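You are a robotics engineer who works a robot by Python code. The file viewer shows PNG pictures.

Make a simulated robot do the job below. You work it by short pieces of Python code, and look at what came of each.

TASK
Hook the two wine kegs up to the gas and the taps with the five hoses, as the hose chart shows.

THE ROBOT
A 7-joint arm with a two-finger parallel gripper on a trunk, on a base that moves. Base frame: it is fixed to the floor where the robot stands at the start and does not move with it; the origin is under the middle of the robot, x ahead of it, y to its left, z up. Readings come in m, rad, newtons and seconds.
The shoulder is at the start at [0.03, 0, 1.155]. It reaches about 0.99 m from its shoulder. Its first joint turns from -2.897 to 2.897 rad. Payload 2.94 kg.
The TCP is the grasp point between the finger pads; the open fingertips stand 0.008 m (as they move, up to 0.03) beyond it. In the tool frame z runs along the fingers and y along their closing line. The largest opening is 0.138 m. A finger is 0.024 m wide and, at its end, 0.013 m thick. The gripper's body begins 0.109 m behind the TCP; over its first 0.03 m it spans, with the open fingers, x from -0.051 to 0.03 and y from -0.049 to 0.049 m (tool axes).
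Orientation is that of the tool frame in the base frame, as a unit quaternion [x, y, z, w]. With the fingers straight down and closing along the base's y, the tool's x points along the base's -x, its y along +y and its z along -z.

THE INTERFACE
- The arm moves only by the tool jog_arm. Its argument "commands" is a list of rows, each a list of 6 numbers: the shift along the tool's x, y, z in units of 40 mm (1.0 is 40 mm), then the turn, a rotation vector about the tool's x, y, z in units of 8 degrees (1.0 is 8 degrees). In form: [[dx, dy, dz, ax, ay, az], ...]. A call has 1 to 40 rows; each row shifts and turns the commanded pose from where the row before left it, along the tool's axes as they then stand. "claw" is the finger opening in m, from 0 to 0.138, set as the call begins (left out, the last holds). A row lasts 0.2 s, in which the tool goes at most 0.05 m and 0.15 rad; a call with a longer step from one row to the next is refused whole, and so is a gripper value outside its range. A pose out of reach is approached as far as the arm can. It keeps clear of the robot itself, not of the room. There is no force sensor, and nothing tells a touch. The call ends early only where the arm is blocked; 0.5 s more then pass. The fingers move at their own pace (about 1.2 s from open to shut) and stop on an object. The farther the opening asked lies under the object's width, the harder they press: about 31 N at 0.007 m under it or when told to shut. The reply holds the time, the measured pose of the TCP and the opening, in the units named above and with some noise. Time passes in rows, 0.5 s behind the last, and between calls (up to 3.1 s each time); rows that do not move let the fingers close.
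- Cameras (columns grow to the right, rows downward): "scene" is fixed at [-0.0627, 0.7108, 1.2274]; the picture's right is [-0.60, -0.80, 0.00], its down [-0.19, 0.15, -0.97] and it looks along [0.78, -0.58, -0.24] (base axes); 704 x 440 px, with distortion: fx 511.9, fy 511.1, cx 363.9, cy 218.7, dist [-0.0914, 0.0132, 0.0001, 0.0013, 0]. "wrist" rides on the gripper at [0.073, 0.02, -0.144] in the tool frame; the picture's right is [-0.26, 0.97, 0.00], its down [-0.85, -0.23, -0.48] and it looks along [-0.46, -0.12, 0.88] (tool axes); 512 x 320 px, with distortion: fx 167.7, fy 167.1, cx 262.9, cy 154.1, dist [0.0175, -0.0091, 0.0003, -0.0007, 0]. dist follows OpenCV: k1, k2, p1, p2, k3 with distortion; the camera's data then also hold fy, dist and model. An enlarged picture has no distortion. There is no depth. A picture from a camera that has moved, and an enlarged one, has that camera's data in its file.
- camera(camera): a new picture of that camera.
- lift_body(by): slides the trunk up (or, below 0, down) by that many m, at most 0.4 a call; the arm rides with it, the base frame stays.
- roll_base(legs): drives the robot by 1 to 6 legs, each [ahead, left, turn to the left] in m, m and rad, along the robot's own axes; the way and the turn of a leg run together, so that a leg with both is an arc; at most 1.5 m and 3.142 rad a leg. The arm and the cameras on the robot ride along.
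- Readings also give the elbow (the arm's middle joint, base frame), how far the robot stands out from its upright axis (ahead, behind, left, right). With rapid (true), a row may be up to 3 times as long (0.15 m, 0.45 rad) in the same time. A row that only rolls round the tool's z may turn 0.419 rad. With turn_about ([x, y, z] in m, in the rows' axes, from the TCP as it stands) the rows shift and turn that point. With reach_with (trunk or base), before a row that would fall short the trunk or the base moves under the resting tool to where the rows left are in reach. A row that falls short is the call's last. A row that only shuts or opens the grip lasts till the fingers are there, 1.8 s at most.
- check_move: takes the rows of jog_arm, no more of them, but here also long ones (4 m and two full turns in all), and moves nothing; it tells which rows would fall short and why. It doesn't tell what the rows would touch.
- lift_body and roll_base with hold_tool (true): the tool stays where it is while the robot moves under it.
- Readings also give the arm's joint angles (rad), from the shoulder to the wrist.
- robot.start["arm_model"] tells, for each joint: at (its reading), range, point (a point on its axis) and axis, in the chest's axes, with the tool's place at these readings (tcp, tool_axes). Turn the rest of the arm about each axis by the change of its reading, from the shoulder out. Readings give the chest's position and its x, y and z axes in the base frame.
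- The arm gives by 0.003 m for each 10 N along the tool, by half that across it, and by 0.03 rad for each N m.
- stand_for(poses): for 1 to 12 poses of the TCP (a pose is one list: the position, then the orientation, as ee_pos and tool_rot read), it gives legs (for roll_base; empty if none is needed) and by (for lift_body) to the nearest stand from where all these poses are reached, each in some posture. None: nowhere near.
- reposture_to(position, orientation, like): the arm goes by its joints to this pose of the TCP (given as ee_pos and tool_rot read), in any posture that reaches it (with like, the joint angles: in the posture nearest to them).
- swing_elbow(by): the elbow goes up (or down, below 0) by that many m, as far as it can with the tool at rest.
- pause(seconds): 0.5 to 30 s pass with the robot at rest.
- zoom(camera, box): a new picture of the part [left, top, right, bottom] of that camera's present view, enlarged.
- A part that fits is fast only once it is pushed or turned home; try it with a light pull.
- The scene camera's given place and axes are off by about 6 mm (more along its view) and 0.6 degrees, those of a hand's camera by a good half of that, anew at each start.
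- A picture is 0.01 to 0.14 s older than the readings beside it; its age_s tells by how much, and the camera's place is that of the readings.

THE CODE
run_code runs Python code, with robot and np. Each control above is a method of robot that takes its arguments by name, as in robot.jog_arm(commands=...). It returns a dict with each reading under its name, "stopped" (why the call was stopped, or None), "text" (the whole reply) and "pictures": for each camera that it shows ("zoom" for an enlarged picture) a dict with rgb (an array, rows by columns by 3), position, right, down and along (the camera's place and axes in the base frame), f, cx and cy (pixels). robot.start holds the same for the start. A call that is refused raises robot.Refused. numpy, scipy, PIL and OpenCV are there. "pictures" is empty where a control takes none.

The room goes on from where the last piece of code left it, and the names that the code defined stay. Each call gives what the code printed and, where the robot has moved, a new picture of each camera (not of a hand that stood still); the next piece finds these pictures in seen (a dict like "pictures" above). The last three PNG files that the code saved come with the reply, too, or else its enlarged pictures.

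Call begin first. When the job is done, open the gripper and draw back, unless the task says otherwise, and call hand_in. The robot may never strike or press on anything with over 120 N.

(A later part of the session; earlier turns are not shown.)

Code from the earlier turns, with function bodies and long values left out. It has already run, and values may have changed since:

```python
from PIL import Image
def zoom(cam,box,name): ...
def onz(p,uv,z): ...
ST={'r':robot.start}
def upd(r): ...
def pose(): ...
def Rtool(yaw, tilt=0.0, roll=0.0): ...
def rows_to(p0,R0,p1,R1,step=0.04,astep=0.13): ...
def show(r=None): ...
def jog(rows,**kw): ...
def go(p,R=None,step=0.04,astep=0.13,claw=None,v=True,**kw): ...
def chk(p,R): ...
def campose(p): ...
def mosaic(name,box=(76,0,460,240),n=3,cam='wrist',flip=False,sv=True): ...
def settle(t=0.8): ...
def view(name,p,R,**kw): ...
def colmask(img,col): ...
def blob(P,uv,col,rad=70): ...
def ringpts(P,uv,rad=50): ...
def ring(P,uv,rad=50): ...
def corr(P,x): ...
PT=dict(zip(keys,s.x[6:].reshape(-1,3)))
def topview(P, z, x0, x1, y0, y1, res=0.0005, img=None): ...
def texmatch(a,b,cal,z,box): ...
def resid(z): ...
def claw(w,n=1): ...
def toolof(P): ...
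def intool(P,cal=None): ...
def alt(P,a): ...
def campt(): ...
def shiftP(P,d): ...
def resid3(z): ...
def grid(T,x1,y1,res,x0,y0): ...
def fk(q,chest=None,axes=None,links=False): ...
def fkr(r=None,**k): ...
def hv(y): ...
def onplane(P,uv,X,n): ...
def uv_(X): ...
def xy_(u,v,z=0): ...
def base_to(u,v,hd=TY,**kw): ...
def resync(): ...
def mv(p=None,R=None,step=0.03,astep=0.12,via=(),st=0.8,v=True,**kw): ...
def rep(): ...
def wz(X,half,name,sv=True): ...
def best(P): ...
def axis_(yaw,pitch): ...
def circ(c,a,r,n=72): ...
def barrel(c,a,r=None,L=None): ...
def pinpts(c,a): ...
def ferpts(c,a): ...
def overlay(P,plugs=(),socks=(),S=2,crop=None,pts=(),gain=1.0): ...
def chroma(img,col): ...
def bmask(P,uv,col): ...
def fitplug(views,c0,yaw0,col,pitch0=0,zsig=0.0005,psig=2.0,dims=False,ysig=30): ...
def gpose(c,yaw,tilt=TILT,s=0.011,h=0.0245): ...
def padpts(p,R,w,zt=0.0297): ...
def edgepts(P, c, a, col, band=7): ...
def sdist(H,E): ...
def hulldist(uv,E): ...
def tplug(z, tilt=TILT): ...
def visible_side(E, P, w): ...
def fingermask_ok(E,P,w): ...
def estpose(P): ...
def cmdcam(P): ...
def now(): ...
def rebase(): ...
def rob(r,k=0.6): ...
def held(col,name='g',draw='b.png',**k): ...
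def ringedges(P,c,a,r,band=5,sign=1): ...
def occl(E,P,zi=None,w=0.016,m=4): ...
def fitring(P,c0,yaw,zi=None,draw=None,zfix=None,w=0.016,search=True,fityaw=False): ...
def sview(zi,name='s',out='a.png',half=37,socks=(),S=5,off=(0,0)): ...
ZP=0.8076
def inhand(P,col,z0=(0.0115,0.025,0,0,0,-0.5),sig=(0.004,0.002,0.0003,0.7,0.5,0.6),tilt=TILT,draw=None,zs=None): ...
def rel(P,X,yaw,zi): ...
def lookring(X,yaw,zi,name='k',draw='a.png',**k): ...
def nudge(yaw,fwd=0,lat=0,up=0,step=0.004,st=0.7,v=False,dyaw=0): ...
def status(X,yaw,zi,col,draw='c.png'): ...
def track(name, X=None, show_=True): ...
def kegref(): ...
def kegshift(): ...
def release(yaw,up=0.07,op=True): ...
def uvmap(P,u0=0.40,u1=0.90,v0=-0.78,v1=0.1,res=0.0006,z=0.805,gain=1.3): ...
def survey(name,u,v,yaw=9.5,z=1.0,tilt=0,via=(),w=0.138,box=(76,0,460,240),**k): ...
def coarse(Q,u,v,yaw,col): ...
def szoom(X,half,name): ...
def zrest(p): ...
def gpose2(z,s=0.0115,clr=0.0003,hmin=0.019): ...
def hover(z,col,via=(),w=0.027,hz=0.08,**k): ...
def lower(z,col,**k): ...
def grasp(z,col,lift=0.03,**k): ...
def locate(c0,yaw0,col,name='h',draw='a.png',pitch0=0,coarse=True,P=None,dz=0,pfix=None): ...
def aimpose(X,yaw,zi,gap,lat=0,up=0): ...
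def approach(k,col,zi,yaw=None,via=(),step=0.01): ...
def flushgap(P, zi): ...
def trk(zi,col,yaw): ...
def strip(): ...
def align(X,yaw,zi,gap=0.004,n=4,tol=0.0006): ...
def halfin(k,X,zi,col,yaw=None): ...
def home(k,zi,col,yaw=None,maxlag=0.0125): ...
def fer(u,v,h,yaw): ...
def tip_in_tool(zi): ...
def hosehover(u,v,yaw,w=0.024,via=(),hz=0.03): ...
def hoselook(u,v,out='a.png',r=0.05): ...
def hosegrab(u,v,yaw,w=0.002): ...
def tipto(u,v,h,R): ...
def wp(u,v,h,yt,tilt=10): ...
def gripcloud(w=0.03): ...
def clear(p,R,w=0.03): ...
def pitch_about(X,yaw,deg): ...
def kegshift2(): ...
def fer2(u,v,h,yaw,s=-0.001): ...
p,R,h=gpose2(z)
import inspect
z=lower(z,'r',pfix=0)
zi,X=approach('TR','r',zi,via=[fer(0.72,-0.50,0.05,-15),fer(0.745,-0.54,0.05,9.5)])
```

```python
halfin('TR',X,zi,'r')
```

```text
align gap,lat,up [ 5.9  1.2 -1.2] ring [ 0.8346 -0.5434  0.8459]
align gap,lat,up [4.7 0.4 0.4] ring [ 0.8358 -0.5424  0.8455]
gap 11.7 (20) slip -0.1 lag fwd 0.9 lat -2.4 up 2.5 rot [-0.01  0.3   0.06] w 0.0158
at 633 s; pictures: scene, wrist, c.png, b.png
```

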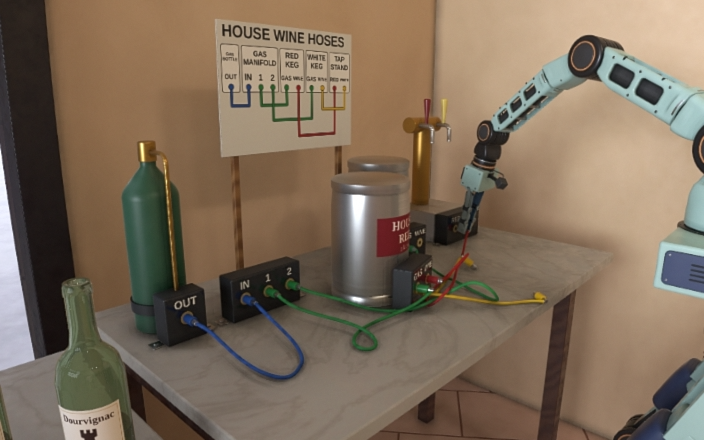

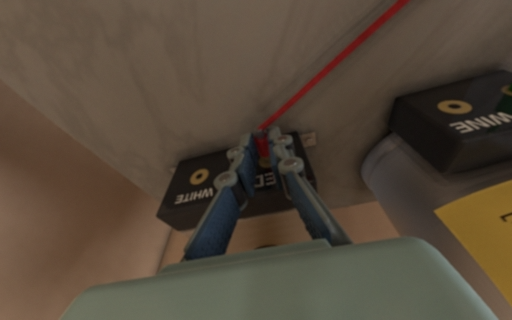

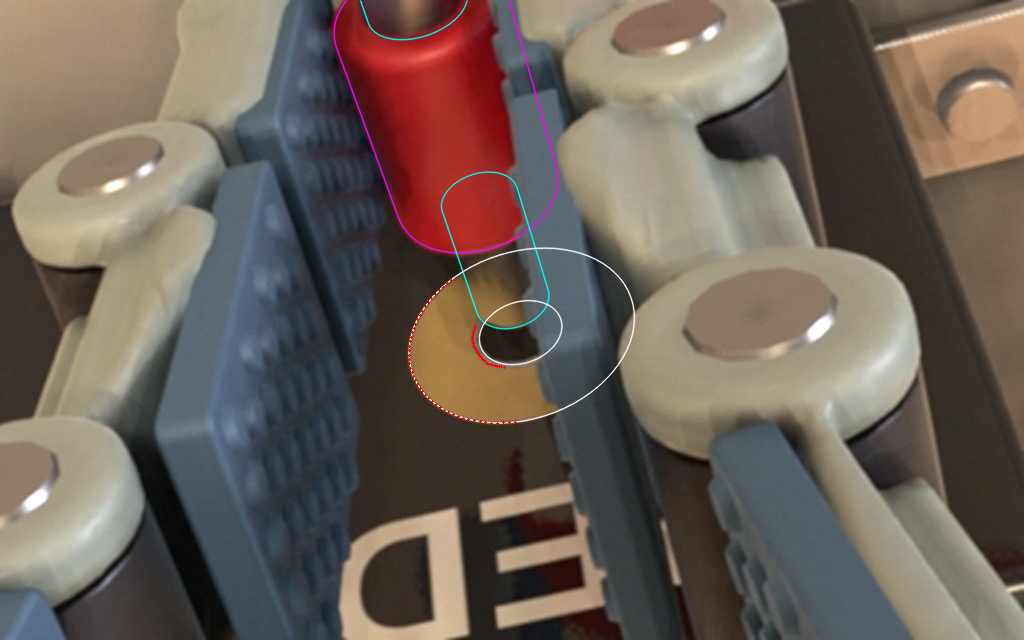

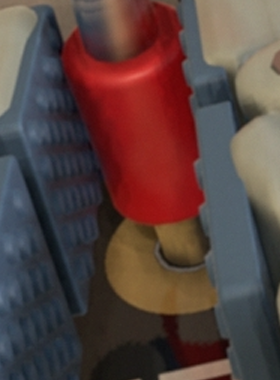

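```python
ok=home('TR',zi,'r'); print(ok)
zoom('scene',[370,205,590,345],'a')
```

```text
gap 11.7 (22) slip -0.0 lag fwd 0.9 lat -2.4 up 2.5 rot [-0.01  0.3   0.06] w 0.0158
gap 5.6 (11) slip -0.1 lag fwd 3.2 lat -1.7 up 2.5 rot [-0.22  0.5   0.07] w 0.0158
gap 4.8 (14) slip -0.2 lag fwd 5.4 lat -1.7 up 1.8 rot [-0.09  0.74  0.05] w 0.0158
gap 3.9 (14) slip -0.2 lag fwd 6.5 lat -1.8 up 1.2 rot [-0.18  0.95  0.04] w 0.0158
gap 0.9 (14) slip -0.2 lag fwd 5.7 lat -1.7 up 1.6 rot [-0.19  0.79  0.04] w 0.0158
gap -0.2 (13) slip -0.3 lag fwd 7.8 lat -2.3 up 2.0 rot [-0.2   1.04  0.02] w 0.0158
gap -0.2 (13) slip -0.4 lag fwd 9.0 lat -1.8 up 1.7 rot [-0.19  1.13 -0.  ] w 0.0158
gap 0.1 (13) slip -0.4 lag fwd -2.1 lat -1.5 up 2.5 rot [ 0.02 -0.23  0.1 ] w 0.0158
gap 0.1 (13) slip -0.4 lag fwd 1.0 lat -1.7 up 1.4 rot [-0.11  0.08  0.11] w 0.0158
HOME
True
at 643 s; pictures: scene, wrist, b.png, a.png
```

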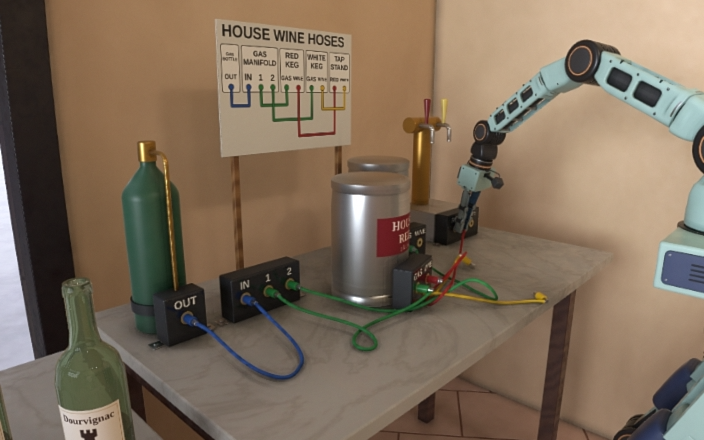

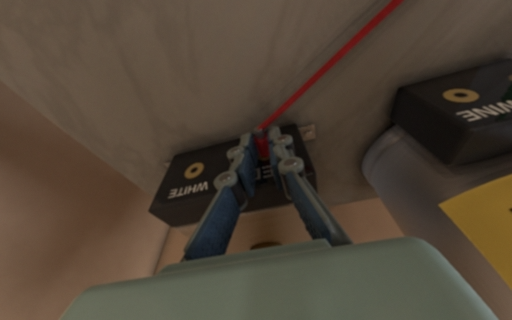

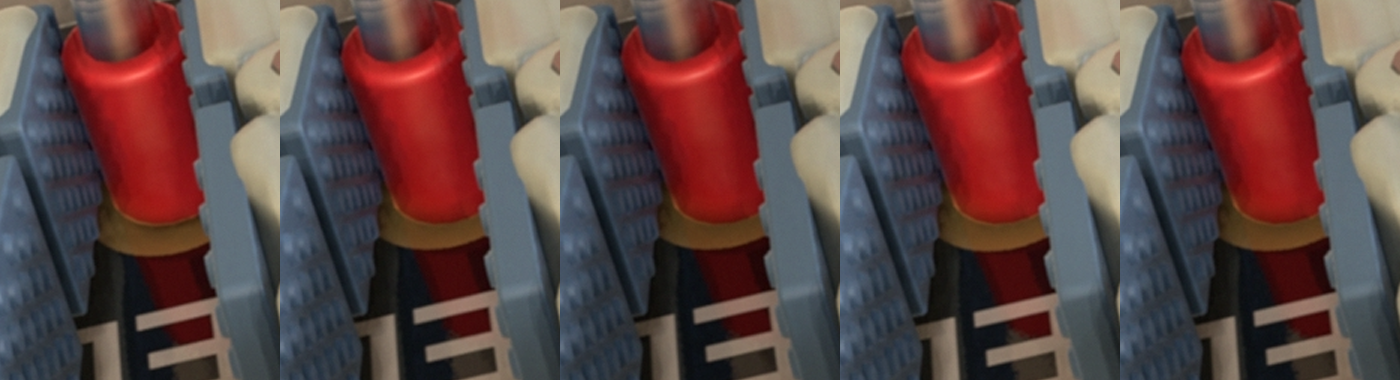

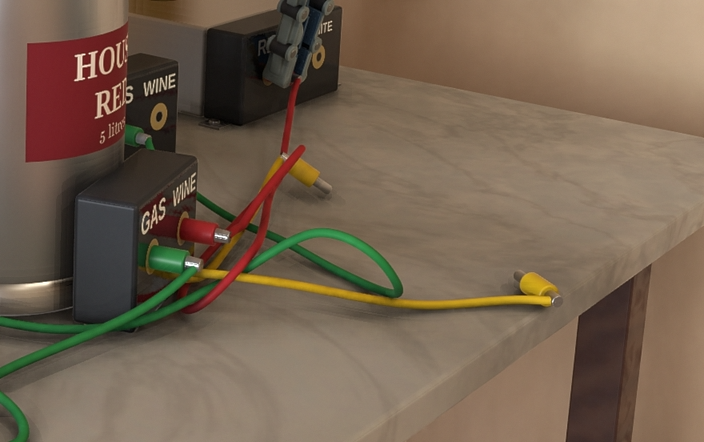

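```python
release(9.5)
Q=survey('s_tr',0.58,-0.30,z=1.0,via=[(xy_(0.70,-0.48,1.0),Rtool(9.5,0))])
zoom('scene',[370,205,590,345],'b')
```

```text
t 647.0 cmd [ 0.8638 -0.4072  0.941 ] | ee [ 1.5  1.9 -1.7] cam [ 1.3  1.1 -2.5] fk [ 0.7  2.2 -1.9] | rot [ 1.2  1.  -0.9] w 0.0285 q [ 0.42  0.87  0.11  1.28  0.01  0.76 -0.36]
t 651.7 cmd [ 0.6216 -0.2002  1.    ] | ee [ 2.3  1.2 -1.3] cam [ 1.   0.1 -1.2] fk [2.3 1.1 0.2] | rot [2.4 1.1 2.2] w 0.1379 q [ 0.02  0.35  0.11  1.96 -0.05  0.84  0.11]
at 652 s; pictures: scene, wrist, a.png, b.png
```

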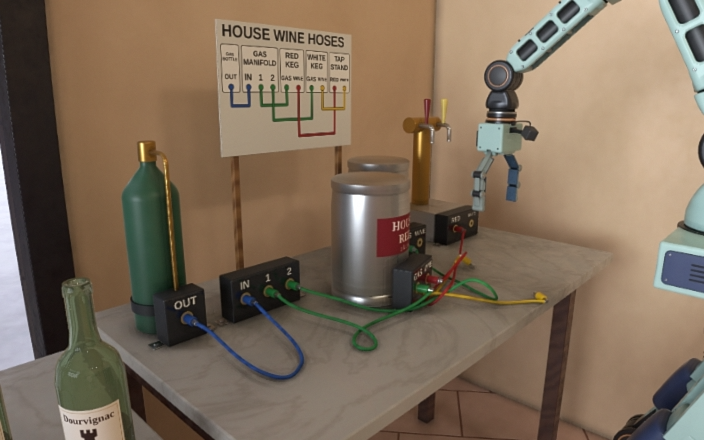

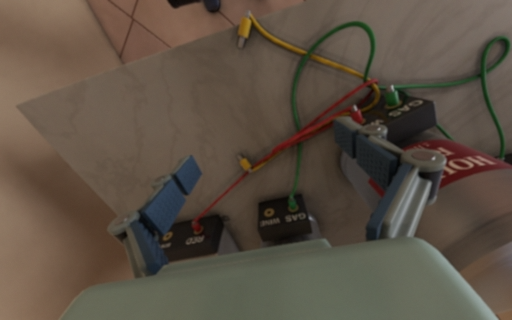

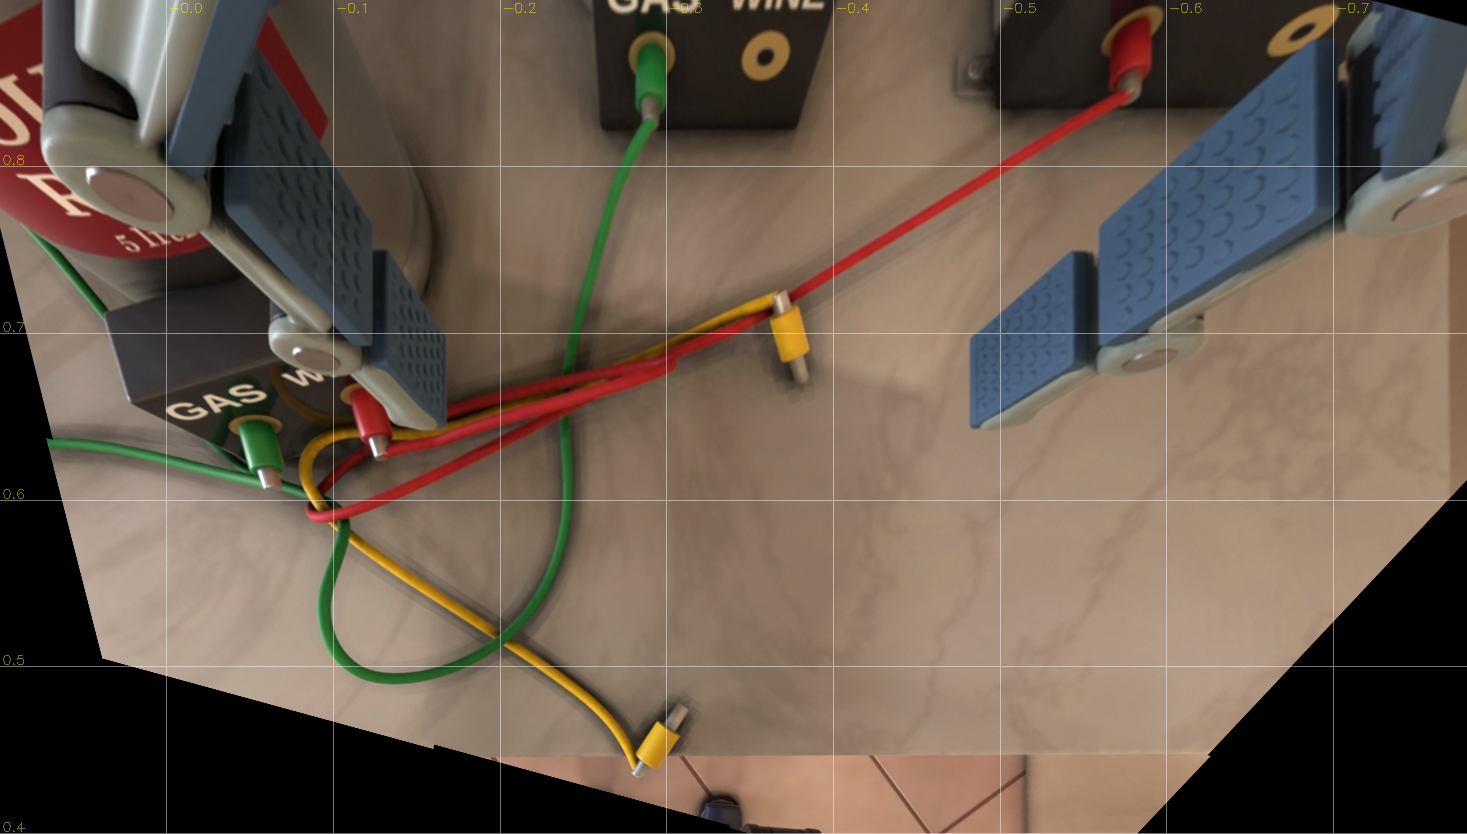

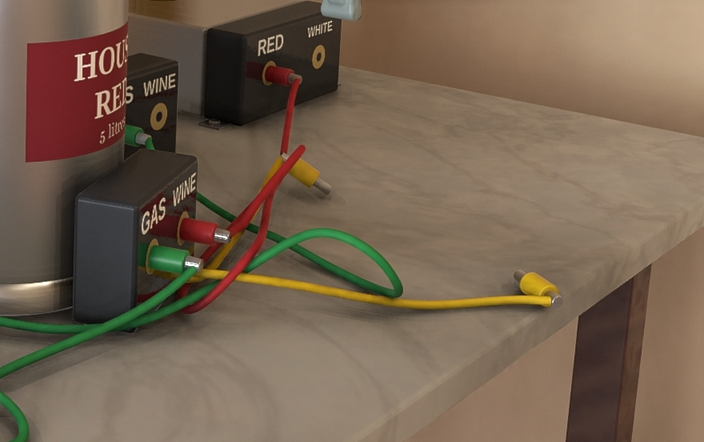

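```python
zoom('wrist',[310,50,420,140],'a')
zoom('wrist',[220,110,340,190],'b')
zoom('scene',[400,250,500,320],'c')
```

```text
at 652 s; pictures: a.png, b.png, c.png
```

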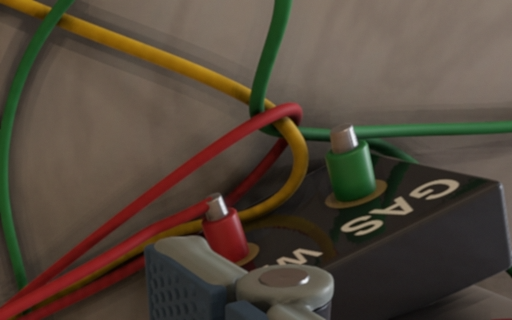

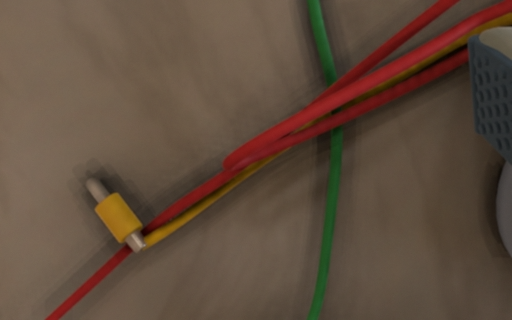

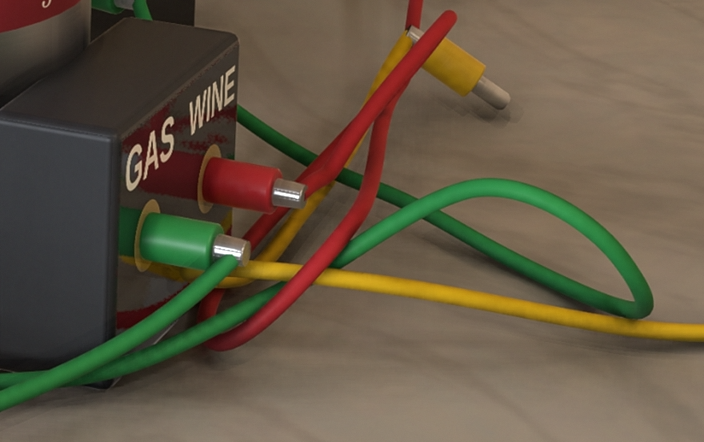

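```python
z=coarse(Q,0.453,-0.295,-38+9.5,'y'); print(z, uv_(z[:3]))
z[2]=ZP; z[4]=0
p,R=gpose2(z,s=-0.004); print(p,uv_(p),R)
z=hover(z,'y',w=0.024,pfix=0); print(z, uv_(z[:3]))
```

```text
fit [  0.4952  -0.2125   0.8076 -30.6652   0.0133] rms 6.54
[  0.4952  -0.2125   0.8076 -30.6652   0.0133] [ 0.4533 -0.2914  0.8076]
Traceback (most recent call last):
  File "code102", line 3, in <module>
    p,R=gpose2(z,s=-0.004); print(p,uv_(p),R)
    ^^^
ValueError: too many values to unpack (expected 2)
at 652 s; pictures: none, as the robot has not moved
```

```python
print(gpose2(z,s=-0.004))
import types
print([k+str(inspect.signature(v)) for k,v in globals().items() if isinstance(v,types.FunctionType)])
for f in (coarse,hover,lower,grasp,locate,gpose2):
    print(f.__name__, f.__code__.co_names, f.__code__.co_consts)
```

```text
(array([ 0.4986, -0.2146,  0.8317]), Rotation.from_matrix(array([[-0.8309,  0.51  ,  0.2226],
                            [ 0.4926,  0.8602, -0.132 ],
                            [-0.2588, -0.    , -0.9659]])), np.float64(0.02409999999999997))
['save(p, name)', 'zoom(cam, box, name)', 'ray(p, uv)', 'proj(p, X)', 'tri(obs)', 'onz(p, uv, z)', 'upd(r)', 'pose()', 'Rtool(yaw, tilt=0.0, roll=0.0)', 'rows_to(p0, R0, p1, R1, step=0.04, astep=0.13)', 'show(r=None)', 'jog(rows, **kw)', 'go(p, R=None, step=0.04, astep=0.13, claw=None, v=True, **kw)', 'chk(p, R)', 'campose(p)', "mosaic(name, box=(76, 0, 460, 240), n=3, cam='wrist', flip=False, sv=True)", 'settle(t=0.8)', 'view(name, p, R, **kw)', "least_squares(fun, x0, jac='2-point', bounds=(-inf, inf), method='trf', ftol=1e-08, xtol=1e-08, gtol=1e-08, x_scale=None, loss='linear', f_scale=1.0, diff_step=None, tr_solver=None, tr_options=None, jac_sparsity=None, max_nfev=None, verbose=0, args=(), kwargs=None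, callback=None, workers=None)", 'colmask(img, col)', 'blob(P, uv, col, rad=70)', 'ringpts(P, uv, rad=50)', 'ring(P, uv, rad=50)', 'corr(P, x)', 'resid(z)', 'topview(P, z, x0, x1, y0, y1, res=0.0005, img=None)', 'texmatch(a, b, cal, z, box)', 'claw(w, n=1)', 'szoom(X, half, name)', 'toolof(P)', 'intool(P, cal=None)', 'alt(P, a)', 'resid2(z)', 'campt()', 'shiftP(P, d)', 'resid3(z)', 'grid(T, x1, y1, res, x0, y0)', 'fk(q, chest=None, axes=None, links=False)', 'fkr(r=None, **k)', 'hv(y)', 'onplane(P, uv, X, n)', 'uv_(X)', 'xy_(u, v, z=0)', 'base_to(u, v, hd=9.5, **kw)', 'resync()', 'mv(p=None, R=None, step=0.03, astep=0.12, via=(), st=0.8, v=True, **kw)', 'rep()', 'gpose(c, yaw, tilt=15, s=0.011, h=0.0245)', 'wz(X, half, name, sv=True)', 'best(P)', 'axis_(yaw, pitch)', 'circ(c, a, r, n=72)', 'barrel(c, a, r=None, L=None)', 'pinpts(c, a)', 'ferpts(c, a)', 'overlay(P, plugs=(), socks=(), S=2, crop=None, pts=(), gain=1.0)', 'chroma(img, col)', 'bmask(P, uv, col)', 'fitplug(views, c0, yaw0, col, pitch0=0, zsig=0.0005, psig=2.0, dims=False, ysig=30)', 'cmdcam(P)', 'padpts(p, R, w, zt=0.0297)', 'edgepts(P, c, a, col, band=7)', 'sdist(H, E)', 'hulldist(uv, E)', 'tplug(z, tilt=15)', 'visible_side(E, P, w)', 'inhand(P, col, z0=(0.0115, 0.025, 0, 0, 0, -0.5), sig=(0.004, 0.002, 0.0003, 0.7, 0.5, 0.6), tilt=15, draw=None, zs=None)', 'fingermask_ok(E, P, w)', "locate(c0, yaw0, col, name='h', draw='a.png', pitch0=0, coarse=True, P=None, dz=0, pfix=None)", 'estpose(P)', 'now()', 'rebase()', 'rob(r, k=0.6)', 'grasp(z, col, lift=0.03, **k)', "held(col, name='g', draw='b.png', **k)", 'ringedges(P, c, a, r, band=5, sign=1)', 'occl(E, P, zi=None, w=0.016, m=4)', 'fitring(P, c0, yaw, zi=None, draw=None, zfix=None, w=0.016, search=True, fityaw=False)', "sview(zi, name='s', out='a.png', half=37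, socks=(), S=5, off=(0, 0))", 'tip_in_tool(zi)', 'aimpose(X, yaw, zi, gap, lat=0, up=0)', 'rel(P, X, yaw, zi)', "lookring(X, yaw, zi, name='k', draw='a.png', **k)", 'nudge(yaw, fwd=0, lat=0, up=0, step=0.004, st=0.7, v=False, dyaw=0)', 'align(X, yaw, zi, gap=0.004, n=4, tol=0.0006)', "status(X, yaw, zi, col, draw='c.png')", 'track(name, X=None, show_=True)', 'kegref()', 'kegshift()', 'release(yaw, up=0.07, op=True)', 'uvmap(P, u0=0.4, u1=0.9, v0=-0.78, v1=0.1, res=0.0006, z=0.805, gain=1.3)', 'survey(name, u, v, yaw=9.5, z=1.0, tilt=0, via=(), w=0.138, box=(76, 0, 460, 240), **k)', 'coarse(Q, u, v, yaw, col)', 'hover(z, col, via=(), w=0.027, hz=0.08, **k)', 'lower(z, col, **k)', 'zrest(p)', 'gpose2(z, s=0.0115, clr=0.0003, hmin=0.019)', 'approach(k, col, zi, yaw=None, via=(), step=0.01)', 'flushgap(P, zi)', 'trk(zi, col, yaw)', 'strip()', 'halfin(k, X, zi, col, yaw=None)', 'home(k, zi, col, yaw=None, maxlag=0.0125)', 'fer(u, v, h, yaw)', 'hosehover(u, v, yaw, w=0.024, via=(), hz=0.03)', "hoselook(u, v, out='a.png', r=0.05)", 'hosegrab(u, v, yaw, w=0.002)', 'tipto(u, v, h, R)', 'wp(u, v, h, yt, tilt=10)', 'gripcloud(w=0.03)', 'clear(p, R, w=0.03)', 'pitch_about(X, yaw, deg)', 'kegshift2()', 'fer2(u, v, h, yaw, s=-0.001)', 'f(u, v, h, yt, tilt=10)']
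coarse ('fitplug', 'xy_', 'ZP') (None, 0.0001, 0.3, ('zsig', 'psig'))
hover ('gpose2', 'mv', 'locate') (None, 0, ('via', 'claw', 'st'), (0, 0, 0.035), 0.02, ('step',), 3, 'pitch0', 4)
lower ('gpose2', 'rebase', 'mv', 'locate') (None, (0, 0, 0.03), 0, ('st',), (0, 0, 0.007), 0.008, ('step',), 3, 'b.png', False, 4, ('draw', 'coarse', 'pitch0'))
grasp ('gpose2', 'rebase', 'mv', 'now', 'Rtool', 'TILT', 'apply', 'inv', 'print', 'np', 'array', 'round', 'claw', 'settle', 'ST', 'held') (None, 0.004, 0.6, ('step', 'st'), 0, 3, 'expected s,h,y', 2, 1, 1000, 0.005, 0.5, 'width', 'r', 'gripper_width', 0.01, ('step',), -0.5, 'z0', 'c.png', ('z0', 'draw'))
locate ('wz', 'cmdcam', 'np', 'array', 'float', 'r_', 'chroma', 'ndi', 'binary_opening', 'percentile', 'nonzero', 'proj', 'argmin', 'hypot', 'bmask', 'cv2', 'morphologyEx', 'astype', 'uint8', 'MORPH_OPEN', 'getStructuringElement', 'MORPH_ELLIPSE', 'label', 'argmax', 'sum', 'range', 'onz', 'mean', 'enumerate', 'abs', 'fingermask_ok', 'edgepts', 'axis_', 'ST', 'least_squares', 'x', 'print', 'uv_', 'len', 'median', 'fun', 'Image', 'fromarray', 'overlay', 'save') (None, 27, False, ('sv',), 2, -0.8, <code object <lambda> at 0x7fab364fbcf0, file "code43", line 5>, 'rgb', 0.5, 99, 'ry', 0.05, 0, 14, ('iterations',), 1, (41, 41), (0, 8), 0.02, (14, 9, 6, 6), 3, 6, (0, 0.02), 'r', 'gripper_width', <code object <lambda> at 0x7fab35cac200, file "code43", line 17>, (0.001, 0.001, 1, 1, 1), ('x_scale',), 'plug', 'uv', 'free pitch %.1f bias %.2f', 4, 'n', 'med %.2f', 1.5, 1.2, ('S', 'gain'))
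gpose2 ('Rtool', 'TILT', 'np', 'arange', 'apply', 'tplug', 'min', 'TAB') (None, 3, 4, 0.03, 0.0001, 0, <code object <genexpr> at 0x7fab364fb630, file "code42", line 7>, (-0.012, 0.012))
at 652 s; pictures: none, as the robot has not moved
```

```python
z[:3]=xy_(0.453,-0.294,ZP); z[3]=-29
z=hover(z,'y',w=0.024,pfix=0); print(z, uv_(z[:3]))
```

```text
t 655.1 cmd [ 0.4853 -0.2096  0.8667] | ee [7.3 3.5 3.5] cam [5.9 1.9 5. ] fk [7.2 2.9 4.5] | rot [ 4.7 17.8 31.5] w 0.0239 q [-0.72  0.44 -0.41  2.56 -0.6   0.06  1.58]
plug [  0.497   -0.2153   0.8076 -24.972    0.0001] uv [ 0.4546 -0.2943  0.8076] free pitch 0.0 bias 0.68 n 145 med 0.34
[  0.497   -0.2153   0.8076 -24.972    0.0001] [ 0.4546 -0.2943  0.8076]
at 655 s; pictures: scene, wrist, a.png
```

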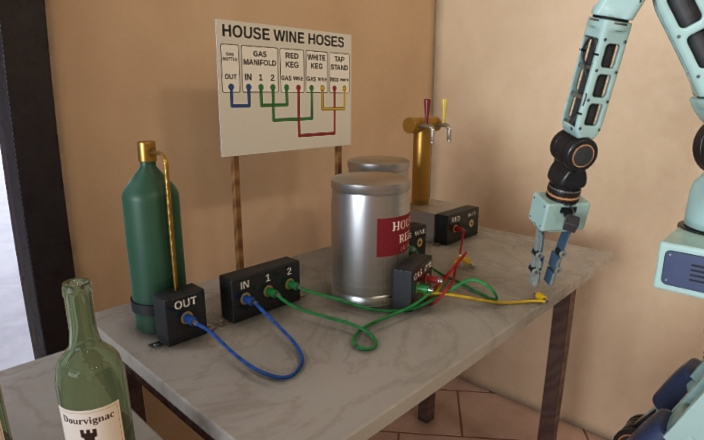

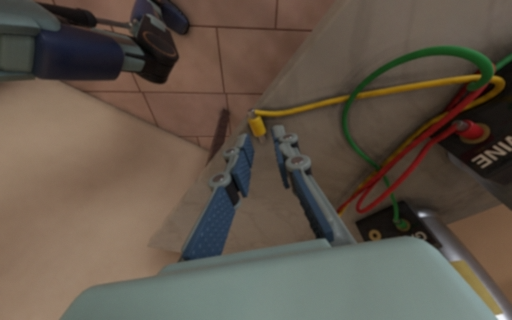

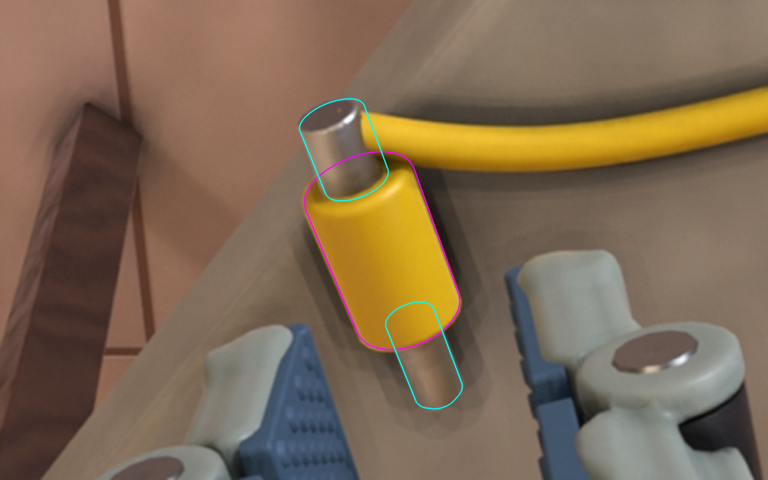

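```python
r=robot.pause(seconds=0.5); upd(r)
print(r['text'])
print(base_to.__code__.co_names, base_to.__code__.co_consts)
```

```text
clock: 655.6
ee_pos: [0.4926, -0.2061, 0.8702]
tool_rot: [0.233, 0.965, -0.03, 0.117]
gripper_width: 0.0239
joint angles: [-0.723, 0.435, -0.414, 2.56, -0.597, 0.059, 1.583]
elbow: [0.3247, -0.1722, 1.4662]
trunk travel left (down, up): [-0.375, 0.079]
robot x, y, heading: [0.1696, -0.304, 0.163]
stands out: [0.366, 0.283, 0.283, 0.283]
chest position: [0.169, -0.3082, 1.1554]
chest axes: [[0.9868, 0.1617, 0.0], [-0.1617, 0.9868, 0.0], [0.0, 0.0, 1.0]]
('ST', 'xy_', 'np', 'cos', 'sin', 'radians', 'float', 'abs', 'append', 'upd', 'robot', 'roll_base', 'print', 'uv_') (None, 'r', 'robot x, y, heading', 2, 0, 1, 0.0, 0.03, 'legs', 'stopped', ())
at 656 s; pictures: scene, wrist
```

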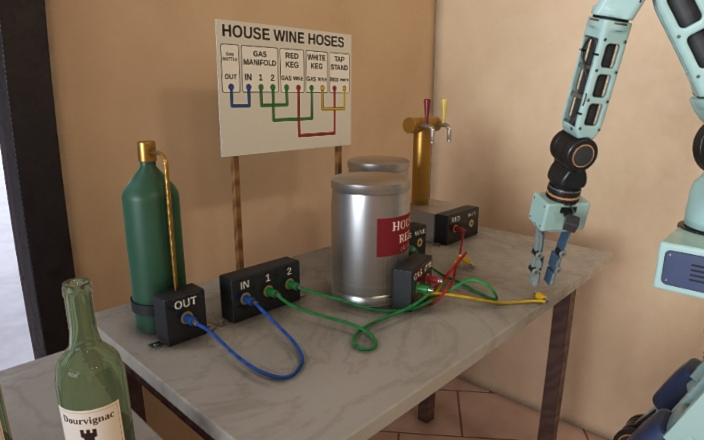

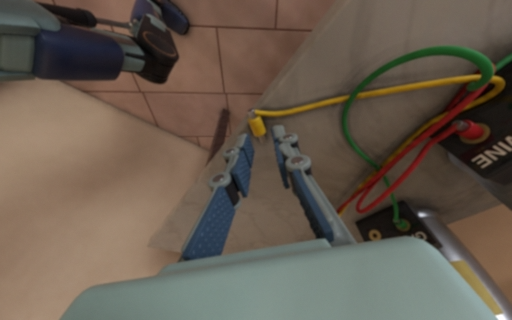

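```python
rebase()
p,R=now()
mv(p+[0,0,0.07],R)
base_to(0.005,-0.40)
rebase()
z=hover(z,'y',w=0.024,pfix=0); print(z, uv_(z[:3]))
```

```text
t 657.4 cmd [ 0.4922 -0.2068  0.9411] | ee [-3.2 -1.6  0.3] cam [-5.2 -1.9 -0.2] fk [-2.6 -0.8  0.6] | rot [-1.1  0.8 -1. ] w 0.0239 q [-0.59  0.14 -0.27  2.56 -0.49  0.35  1.42]
None [0.0749, -0.3961, 0.16] [ 0.0085 -0.403   0.    ]
t 662.0 cmd [ 0.4865 -0.2104  0.8667] | ee [-0.1 -0.5  0.4] cam [-1.6 -0.8  0.6] fk [ 0.9 -1.4  0.4] | rot [ 0.9  1.2 -5.7] w 0.0239 q [-0.61  0.57 -0.22  2.19 -0.4   0.27  1.41]
plug [  0.4971  -0.2168   0.8076 -24.4651   0.0002] uv [ 0.4545 -0.2959  0.8076] free pitch 0.0 bias 0.61 n 139 med 0.34
[  0.4971  -0.2168   0.8076 -24.4651   0.0002] [ 0.4545 -0.2959  0.8076]
at 662 s; pictures: scene, wrist, a.png
```

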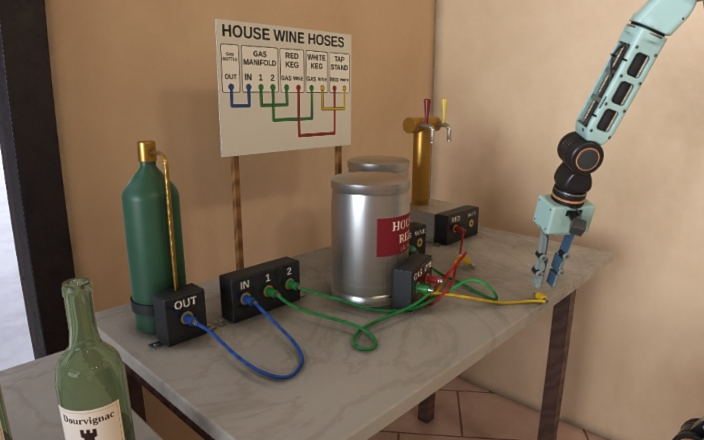

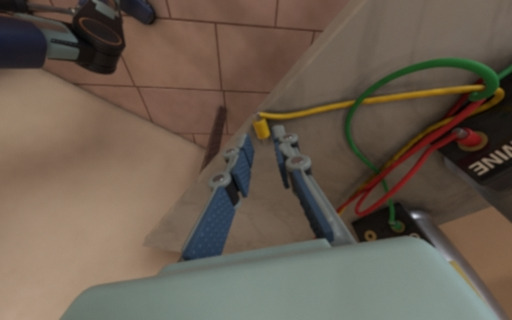

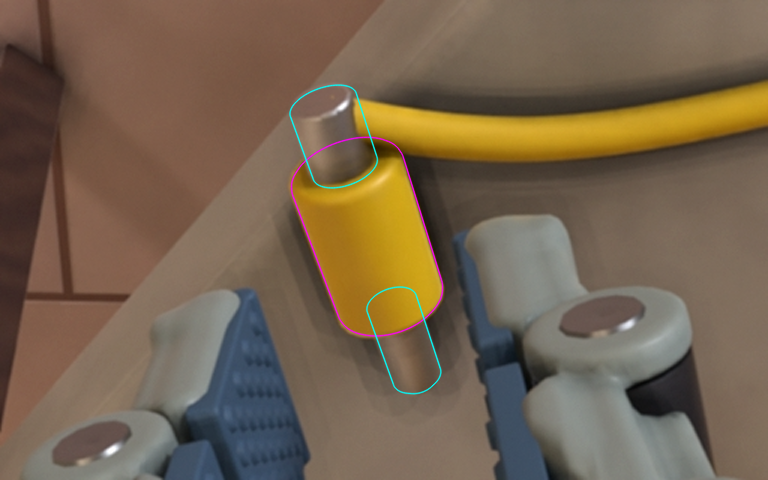

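```python
p,R,h=gpose2(z,s=-0.002)
rebase()
mv(p+[0,0,0.025],R)
mv(p+[0,0,0.008],R,step=0.008)
z=locate(z[:3],z[3],'y',draw='b.png',coarse=False,pfix=0)
p,R,h=gpose2(z,s=-0.002)
rebase()
mv(p,R,step=0.004)
sview(np.array([-0.002,h,0,0,0,-0.5]))
```

```text
t 663.6 cmd [ 0.499  -0.2176  0.8567] | ee [ 0.2  1.3 -2.5] cam [-0.6  2.2 -1. ] fk [ 1.2 -0.3 -1.8] | rot [-2.9 -5.9  4.5] w 0.0239 q [-0.59  0.62 -0.22  2.17 -0.41  0.24  1.4 ]
t 665.5 cmd [ 0.499  -0.2176  0.8397] | ee [-1.1  1.2 -1.2] cam [-1.2  1.3  0. ] fk [ 0.  -0.  -0.8] | rot [-1.9 -6.5  4.3] w 0.0239 q [-0.6   0.66 -0.24  2.16 -0.41  0.2   1.41]
plug [  0.4964  -0.2171   0.8076 -24.1469   0.    ] uv [ 0.4537 -0.296   0.8076] free pitch 0.0 bias -0.12 n 168 med 0.60
t 666.9 cmd [ 0.4982 -0.2179  0.8317] | ee [ 0.1  0.9 -0.1] cam [-1.6  2.3 -0.2] fk [0.2 0.  0.4] | rot [ 2.2  1.5 -1. ] w 0.0239 q [-0.59  0.68 -0.23  2.16 -0.41  0.19  1.4 ]
at 667 s; pictures: scene, wrist, b.png, a.png
```

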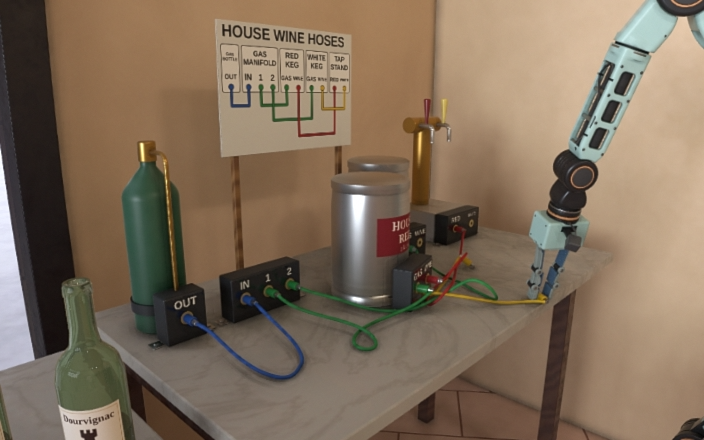

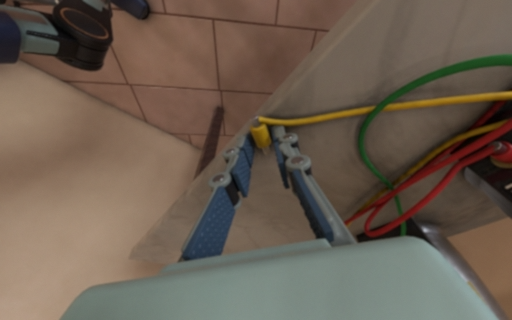

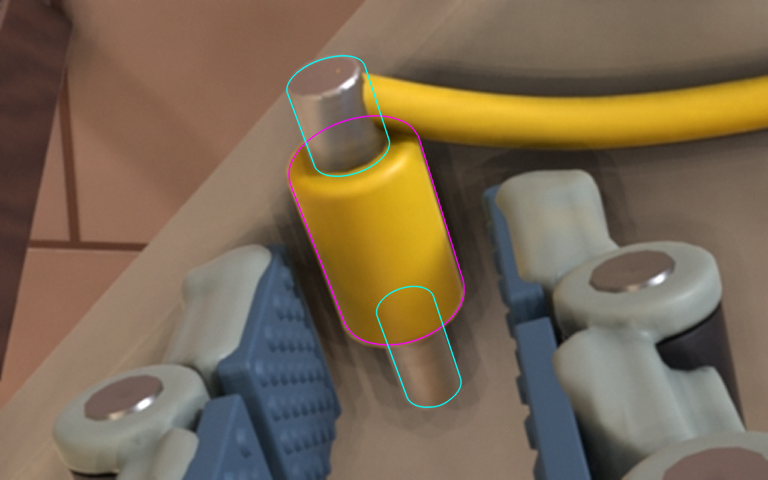

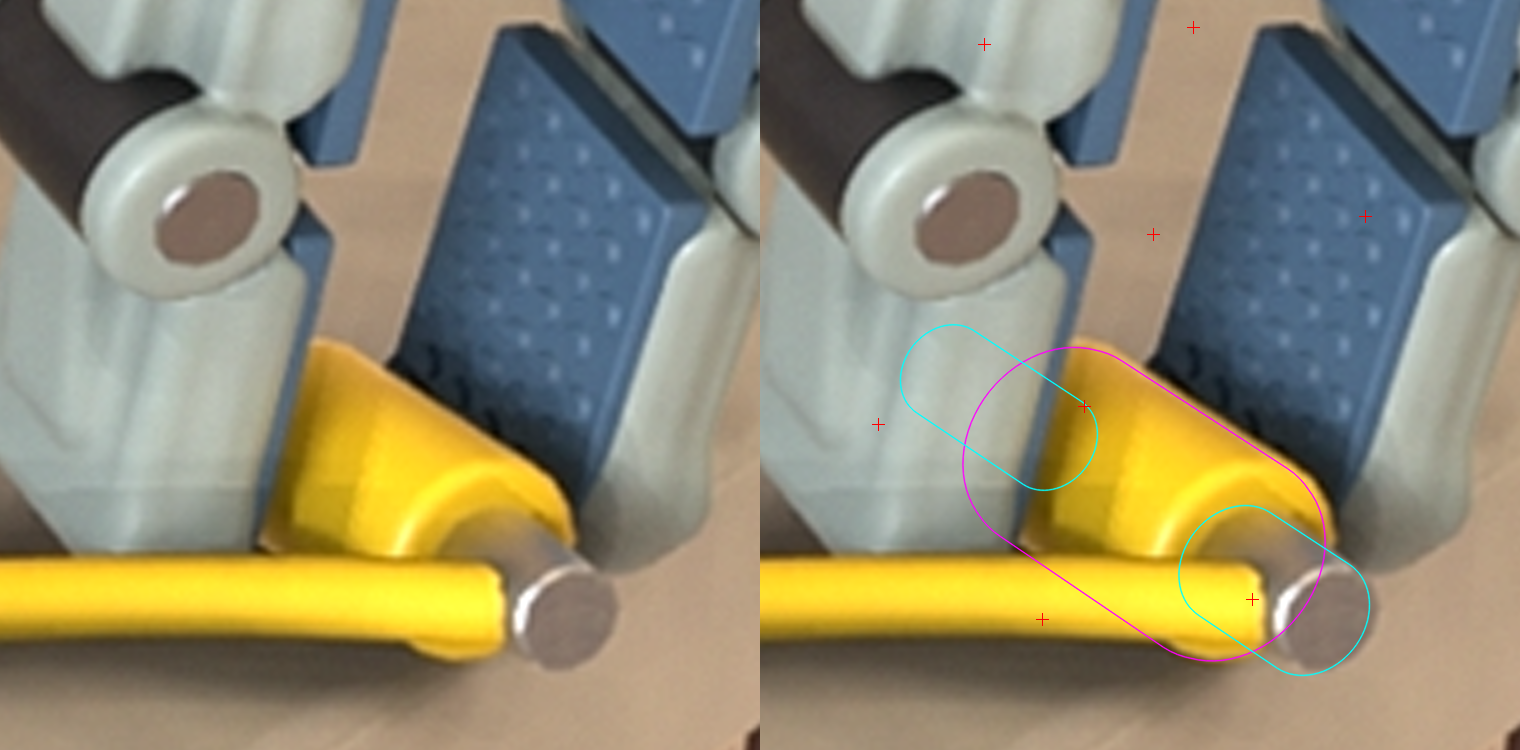

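```python
claw(0.005); settle(0.5); print(ST['r']['gripper_width'])
F=uv_(z[:3]-0.022*axis_(z[3],0)); print(F)
mv(*fer2(F[0],F[1],0.03,z[3],s=-0.002),step=0.01)
mv(*fer2(0.45,-0.31,0.04,-75,s=-0.002),via=[fer2(0.44,-0.295,0.04,-50,s=-0.002)],step=0.01)
mv(*fer2(0.47,-0.40,0.05,-80,s=-0.002),step=0.012)
zoom('scene',[370,205,590,345],'b')
```

```text
0.016
[ 0.4354 -0.2838  0.8076]
t 670.0 cmd [ 0.4982 -0.2179  0.8539] | ee [1.3 1.9 0. ] cam [ 0.3  1.3 -1.2] fk [ 2.   1.2 -0.2] | rot [ 0.4  1.1 -2.4] w 0.016 q [-0.57  0.62 -0.21  2.16 -0.4   0.24  1.38]
t 672.8 cmd [ 0.5012 -0.2547  0.8639] | ee [ 0.7  2.3 -0.1] cam [-2.5  2.9  0. ] fk [ 1.5  0.4 -0. ] | rot [-1.9  3.7 -1.8] w 0.016 q [-0.62  0.68 -0.34  2.01 -0.08  0.55  1.88]
t 675.6 cmd [ 0.5337 -0.3406  0.8739] | ee [ 1.7  0.8 -1.1] cam [-0.8  0.8 -0.8] fk [ 1.5 -1.3 -0.5] | rot [-4.6  2.1  1.2] w 0.016 q [-0.43  0.67 -0.37  2.   -0.07  0.54  1.74]
at 676 s; pictures: scene, wrist, b.png
```

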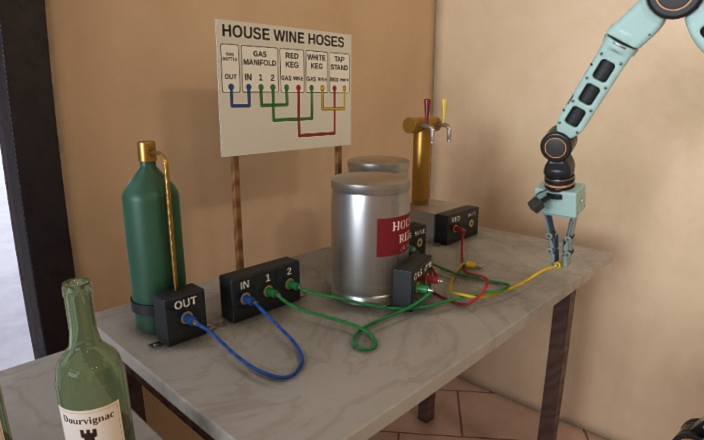

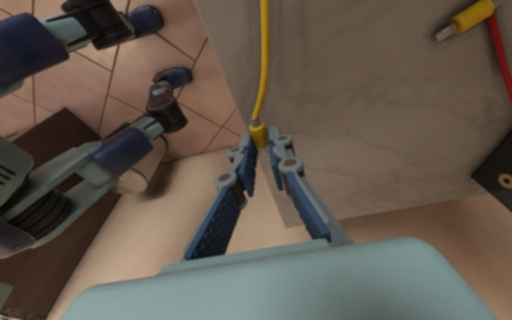

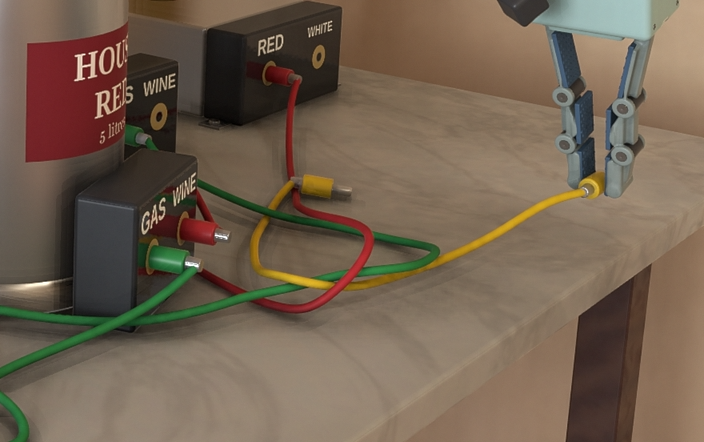

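```python
def sc(box=[370,205,590,345]):
    r=robot.zoom(camera='scene',box=box); return r['pictures']['zoom']['rgb']
ims=[]
for v in (-0.47,-0.54):
    mv(*fer2(0.47,v,0.05,-80,s=-0.002),step=0.012)
    ims.append(sc())
Image.fromarray(np.hstack(ims)).save('b.png')
```

```text
t 678.0 cmd [ 0.5453 -0.4096  0.8739] | ee [ 0.1 -0.2 -0.5] cam [-0.  -0.5 -1. ] fk [ 2.3 -2.2 -0.1] | rot [-1.9  2.9  2.7] w 0.016 q [-0.27  0.66 -0.38  2.01 -0.08  0.49  1.59]
t 680.4 cmd [ 0.5568 -0.4787  0.8739] | ee [-0.8 -0.1 -0.1] cam [-2.   1.9  0.2] fk [ 1.7 -1.8  0.5] | rot [-4.4  4.   1.8] w 0.016 q [-0.08  0.67 -0.34  1.98 -0.12  0.47  1.48]
at 680 s; pictures: scene, wrist, b.png
```

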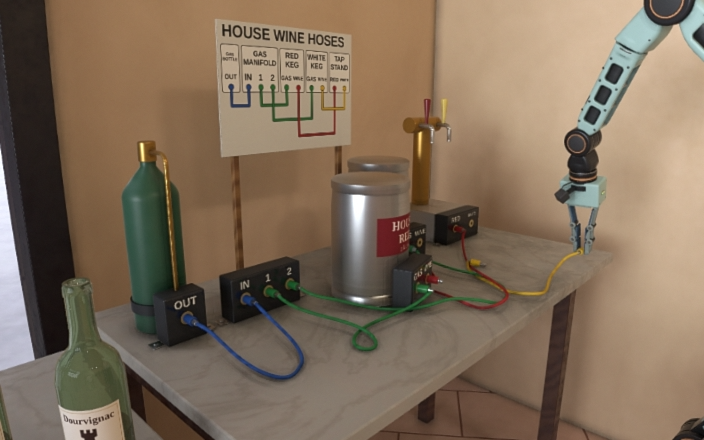

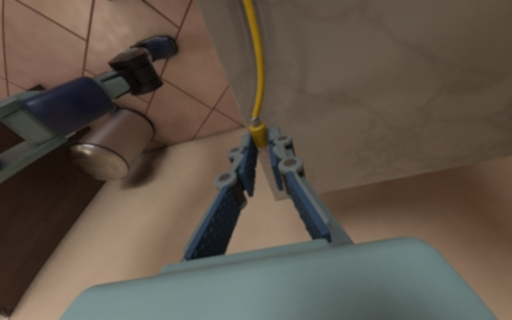

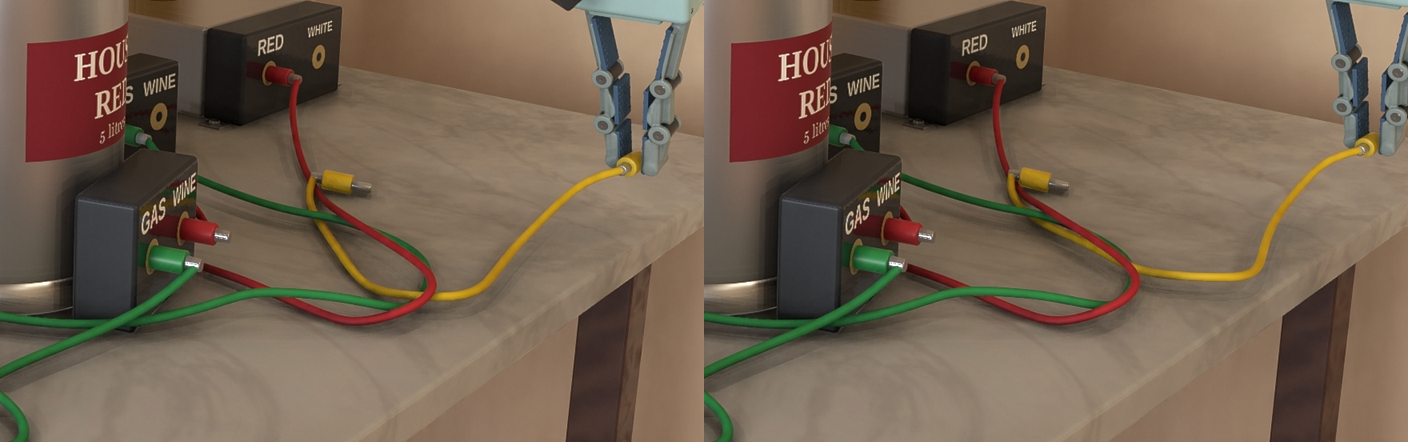

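```python
ims=[]
for u,v in ((0.49,-0.62),(0.51,-0.70)):
    mv(*fer2(u,v,0.05,-80,s=-0.002),step=0.012)
    ims.append(sc([390,205,610,345]))
Image.fromarray(np.hstack(ims)).save('b.png')
```

```text
t 683.0 cmd [ 0.5898 -0.5543  0.8739] | ee [3.  0.7 0.5] cam [-1.2  0.8  0.3] fk [ 2.5 -0.3 -0.3] | rot [-5.2  3.8  1.3] w 0.016 q [ 0.12  0.74 -0.3   1.83 -0.1   0.52  1.31]
t 685.6 cmd [ 0.6227 -0.6299  0.8739] | ee [ 1.3  0.8 -1.1] cam [-0.2  1.1 -0.7] fk [ 2.1 -0.7 -0.5] | rot [-3.3  4.6  4. ] w 0.016 q [ 0.29  0.83 -0.26  1.62 -0.08  0.59  1.16]
at 686 s; pictures: scene, wrist, b.png
```

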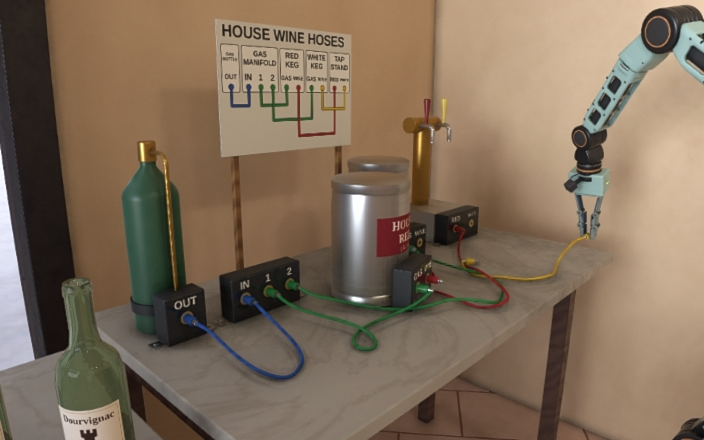

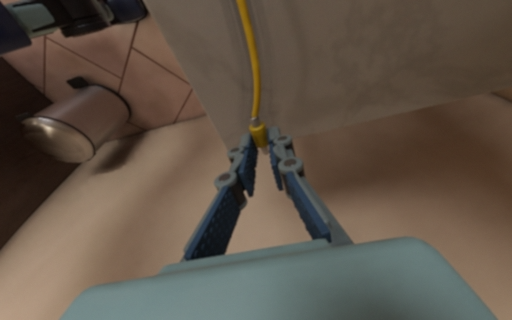

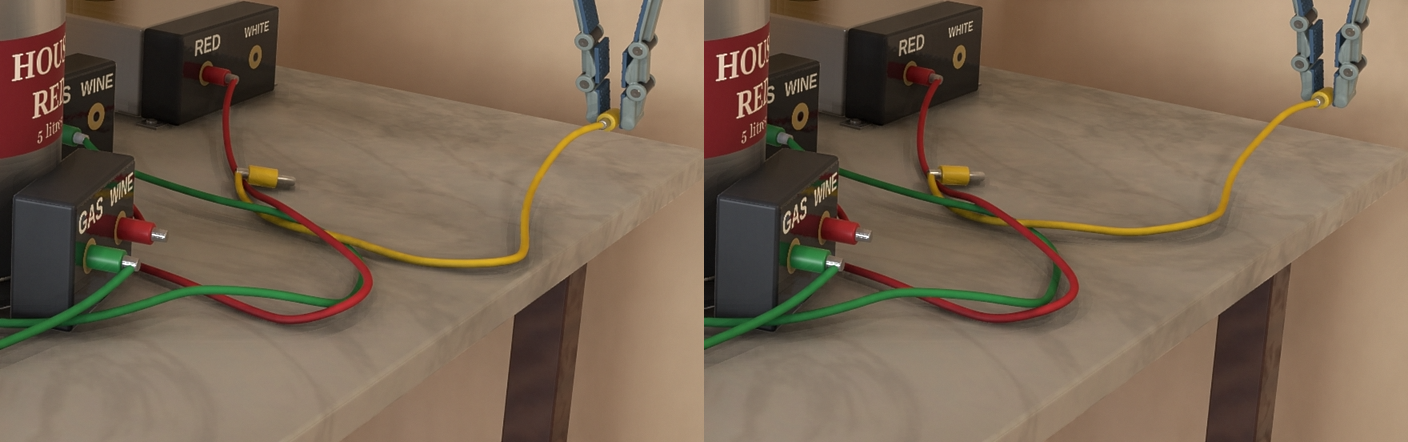

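```python
ims=[]
for u,v,h in ((0.52,-0.76,0.07),(0.53,-0.82,0.10)):
    mv(*fer2(u,v,h,-80,s=-0.002),step=0.01)
    ims.append(sc([390,195,610,335]))
Image.fromarray(np.hstack(ims)).save('b.png')
```

```text
t 688.2 cmd [ 0.6425 -0.6874  0.8939] | ee [ 1.8  0.6 -1.6] cam [-0.2 -0.1  0. ] fk [ 2.1 -1.6 -1. ] | rot [-5.   2.8  2.1] w 0.016 q [ 0.4   0.87 -0.24  1.45 -0.07  0.7   1.05]
t 690.9 cmd [ 0.6622 -0.7449  0.9239] | ee [ 0.9 -0.7  0. ] cam [ 0.   0.4 -1.3] fk [ 2.4 -1.5 -0.7] | rot [-4.   3.6  2.2] w 0.016 q [ 0.51  0.93 -0.22  1.23 -0.05  0.84  0.96]
at 691 s; pictures: scene, wrist, b.png
```

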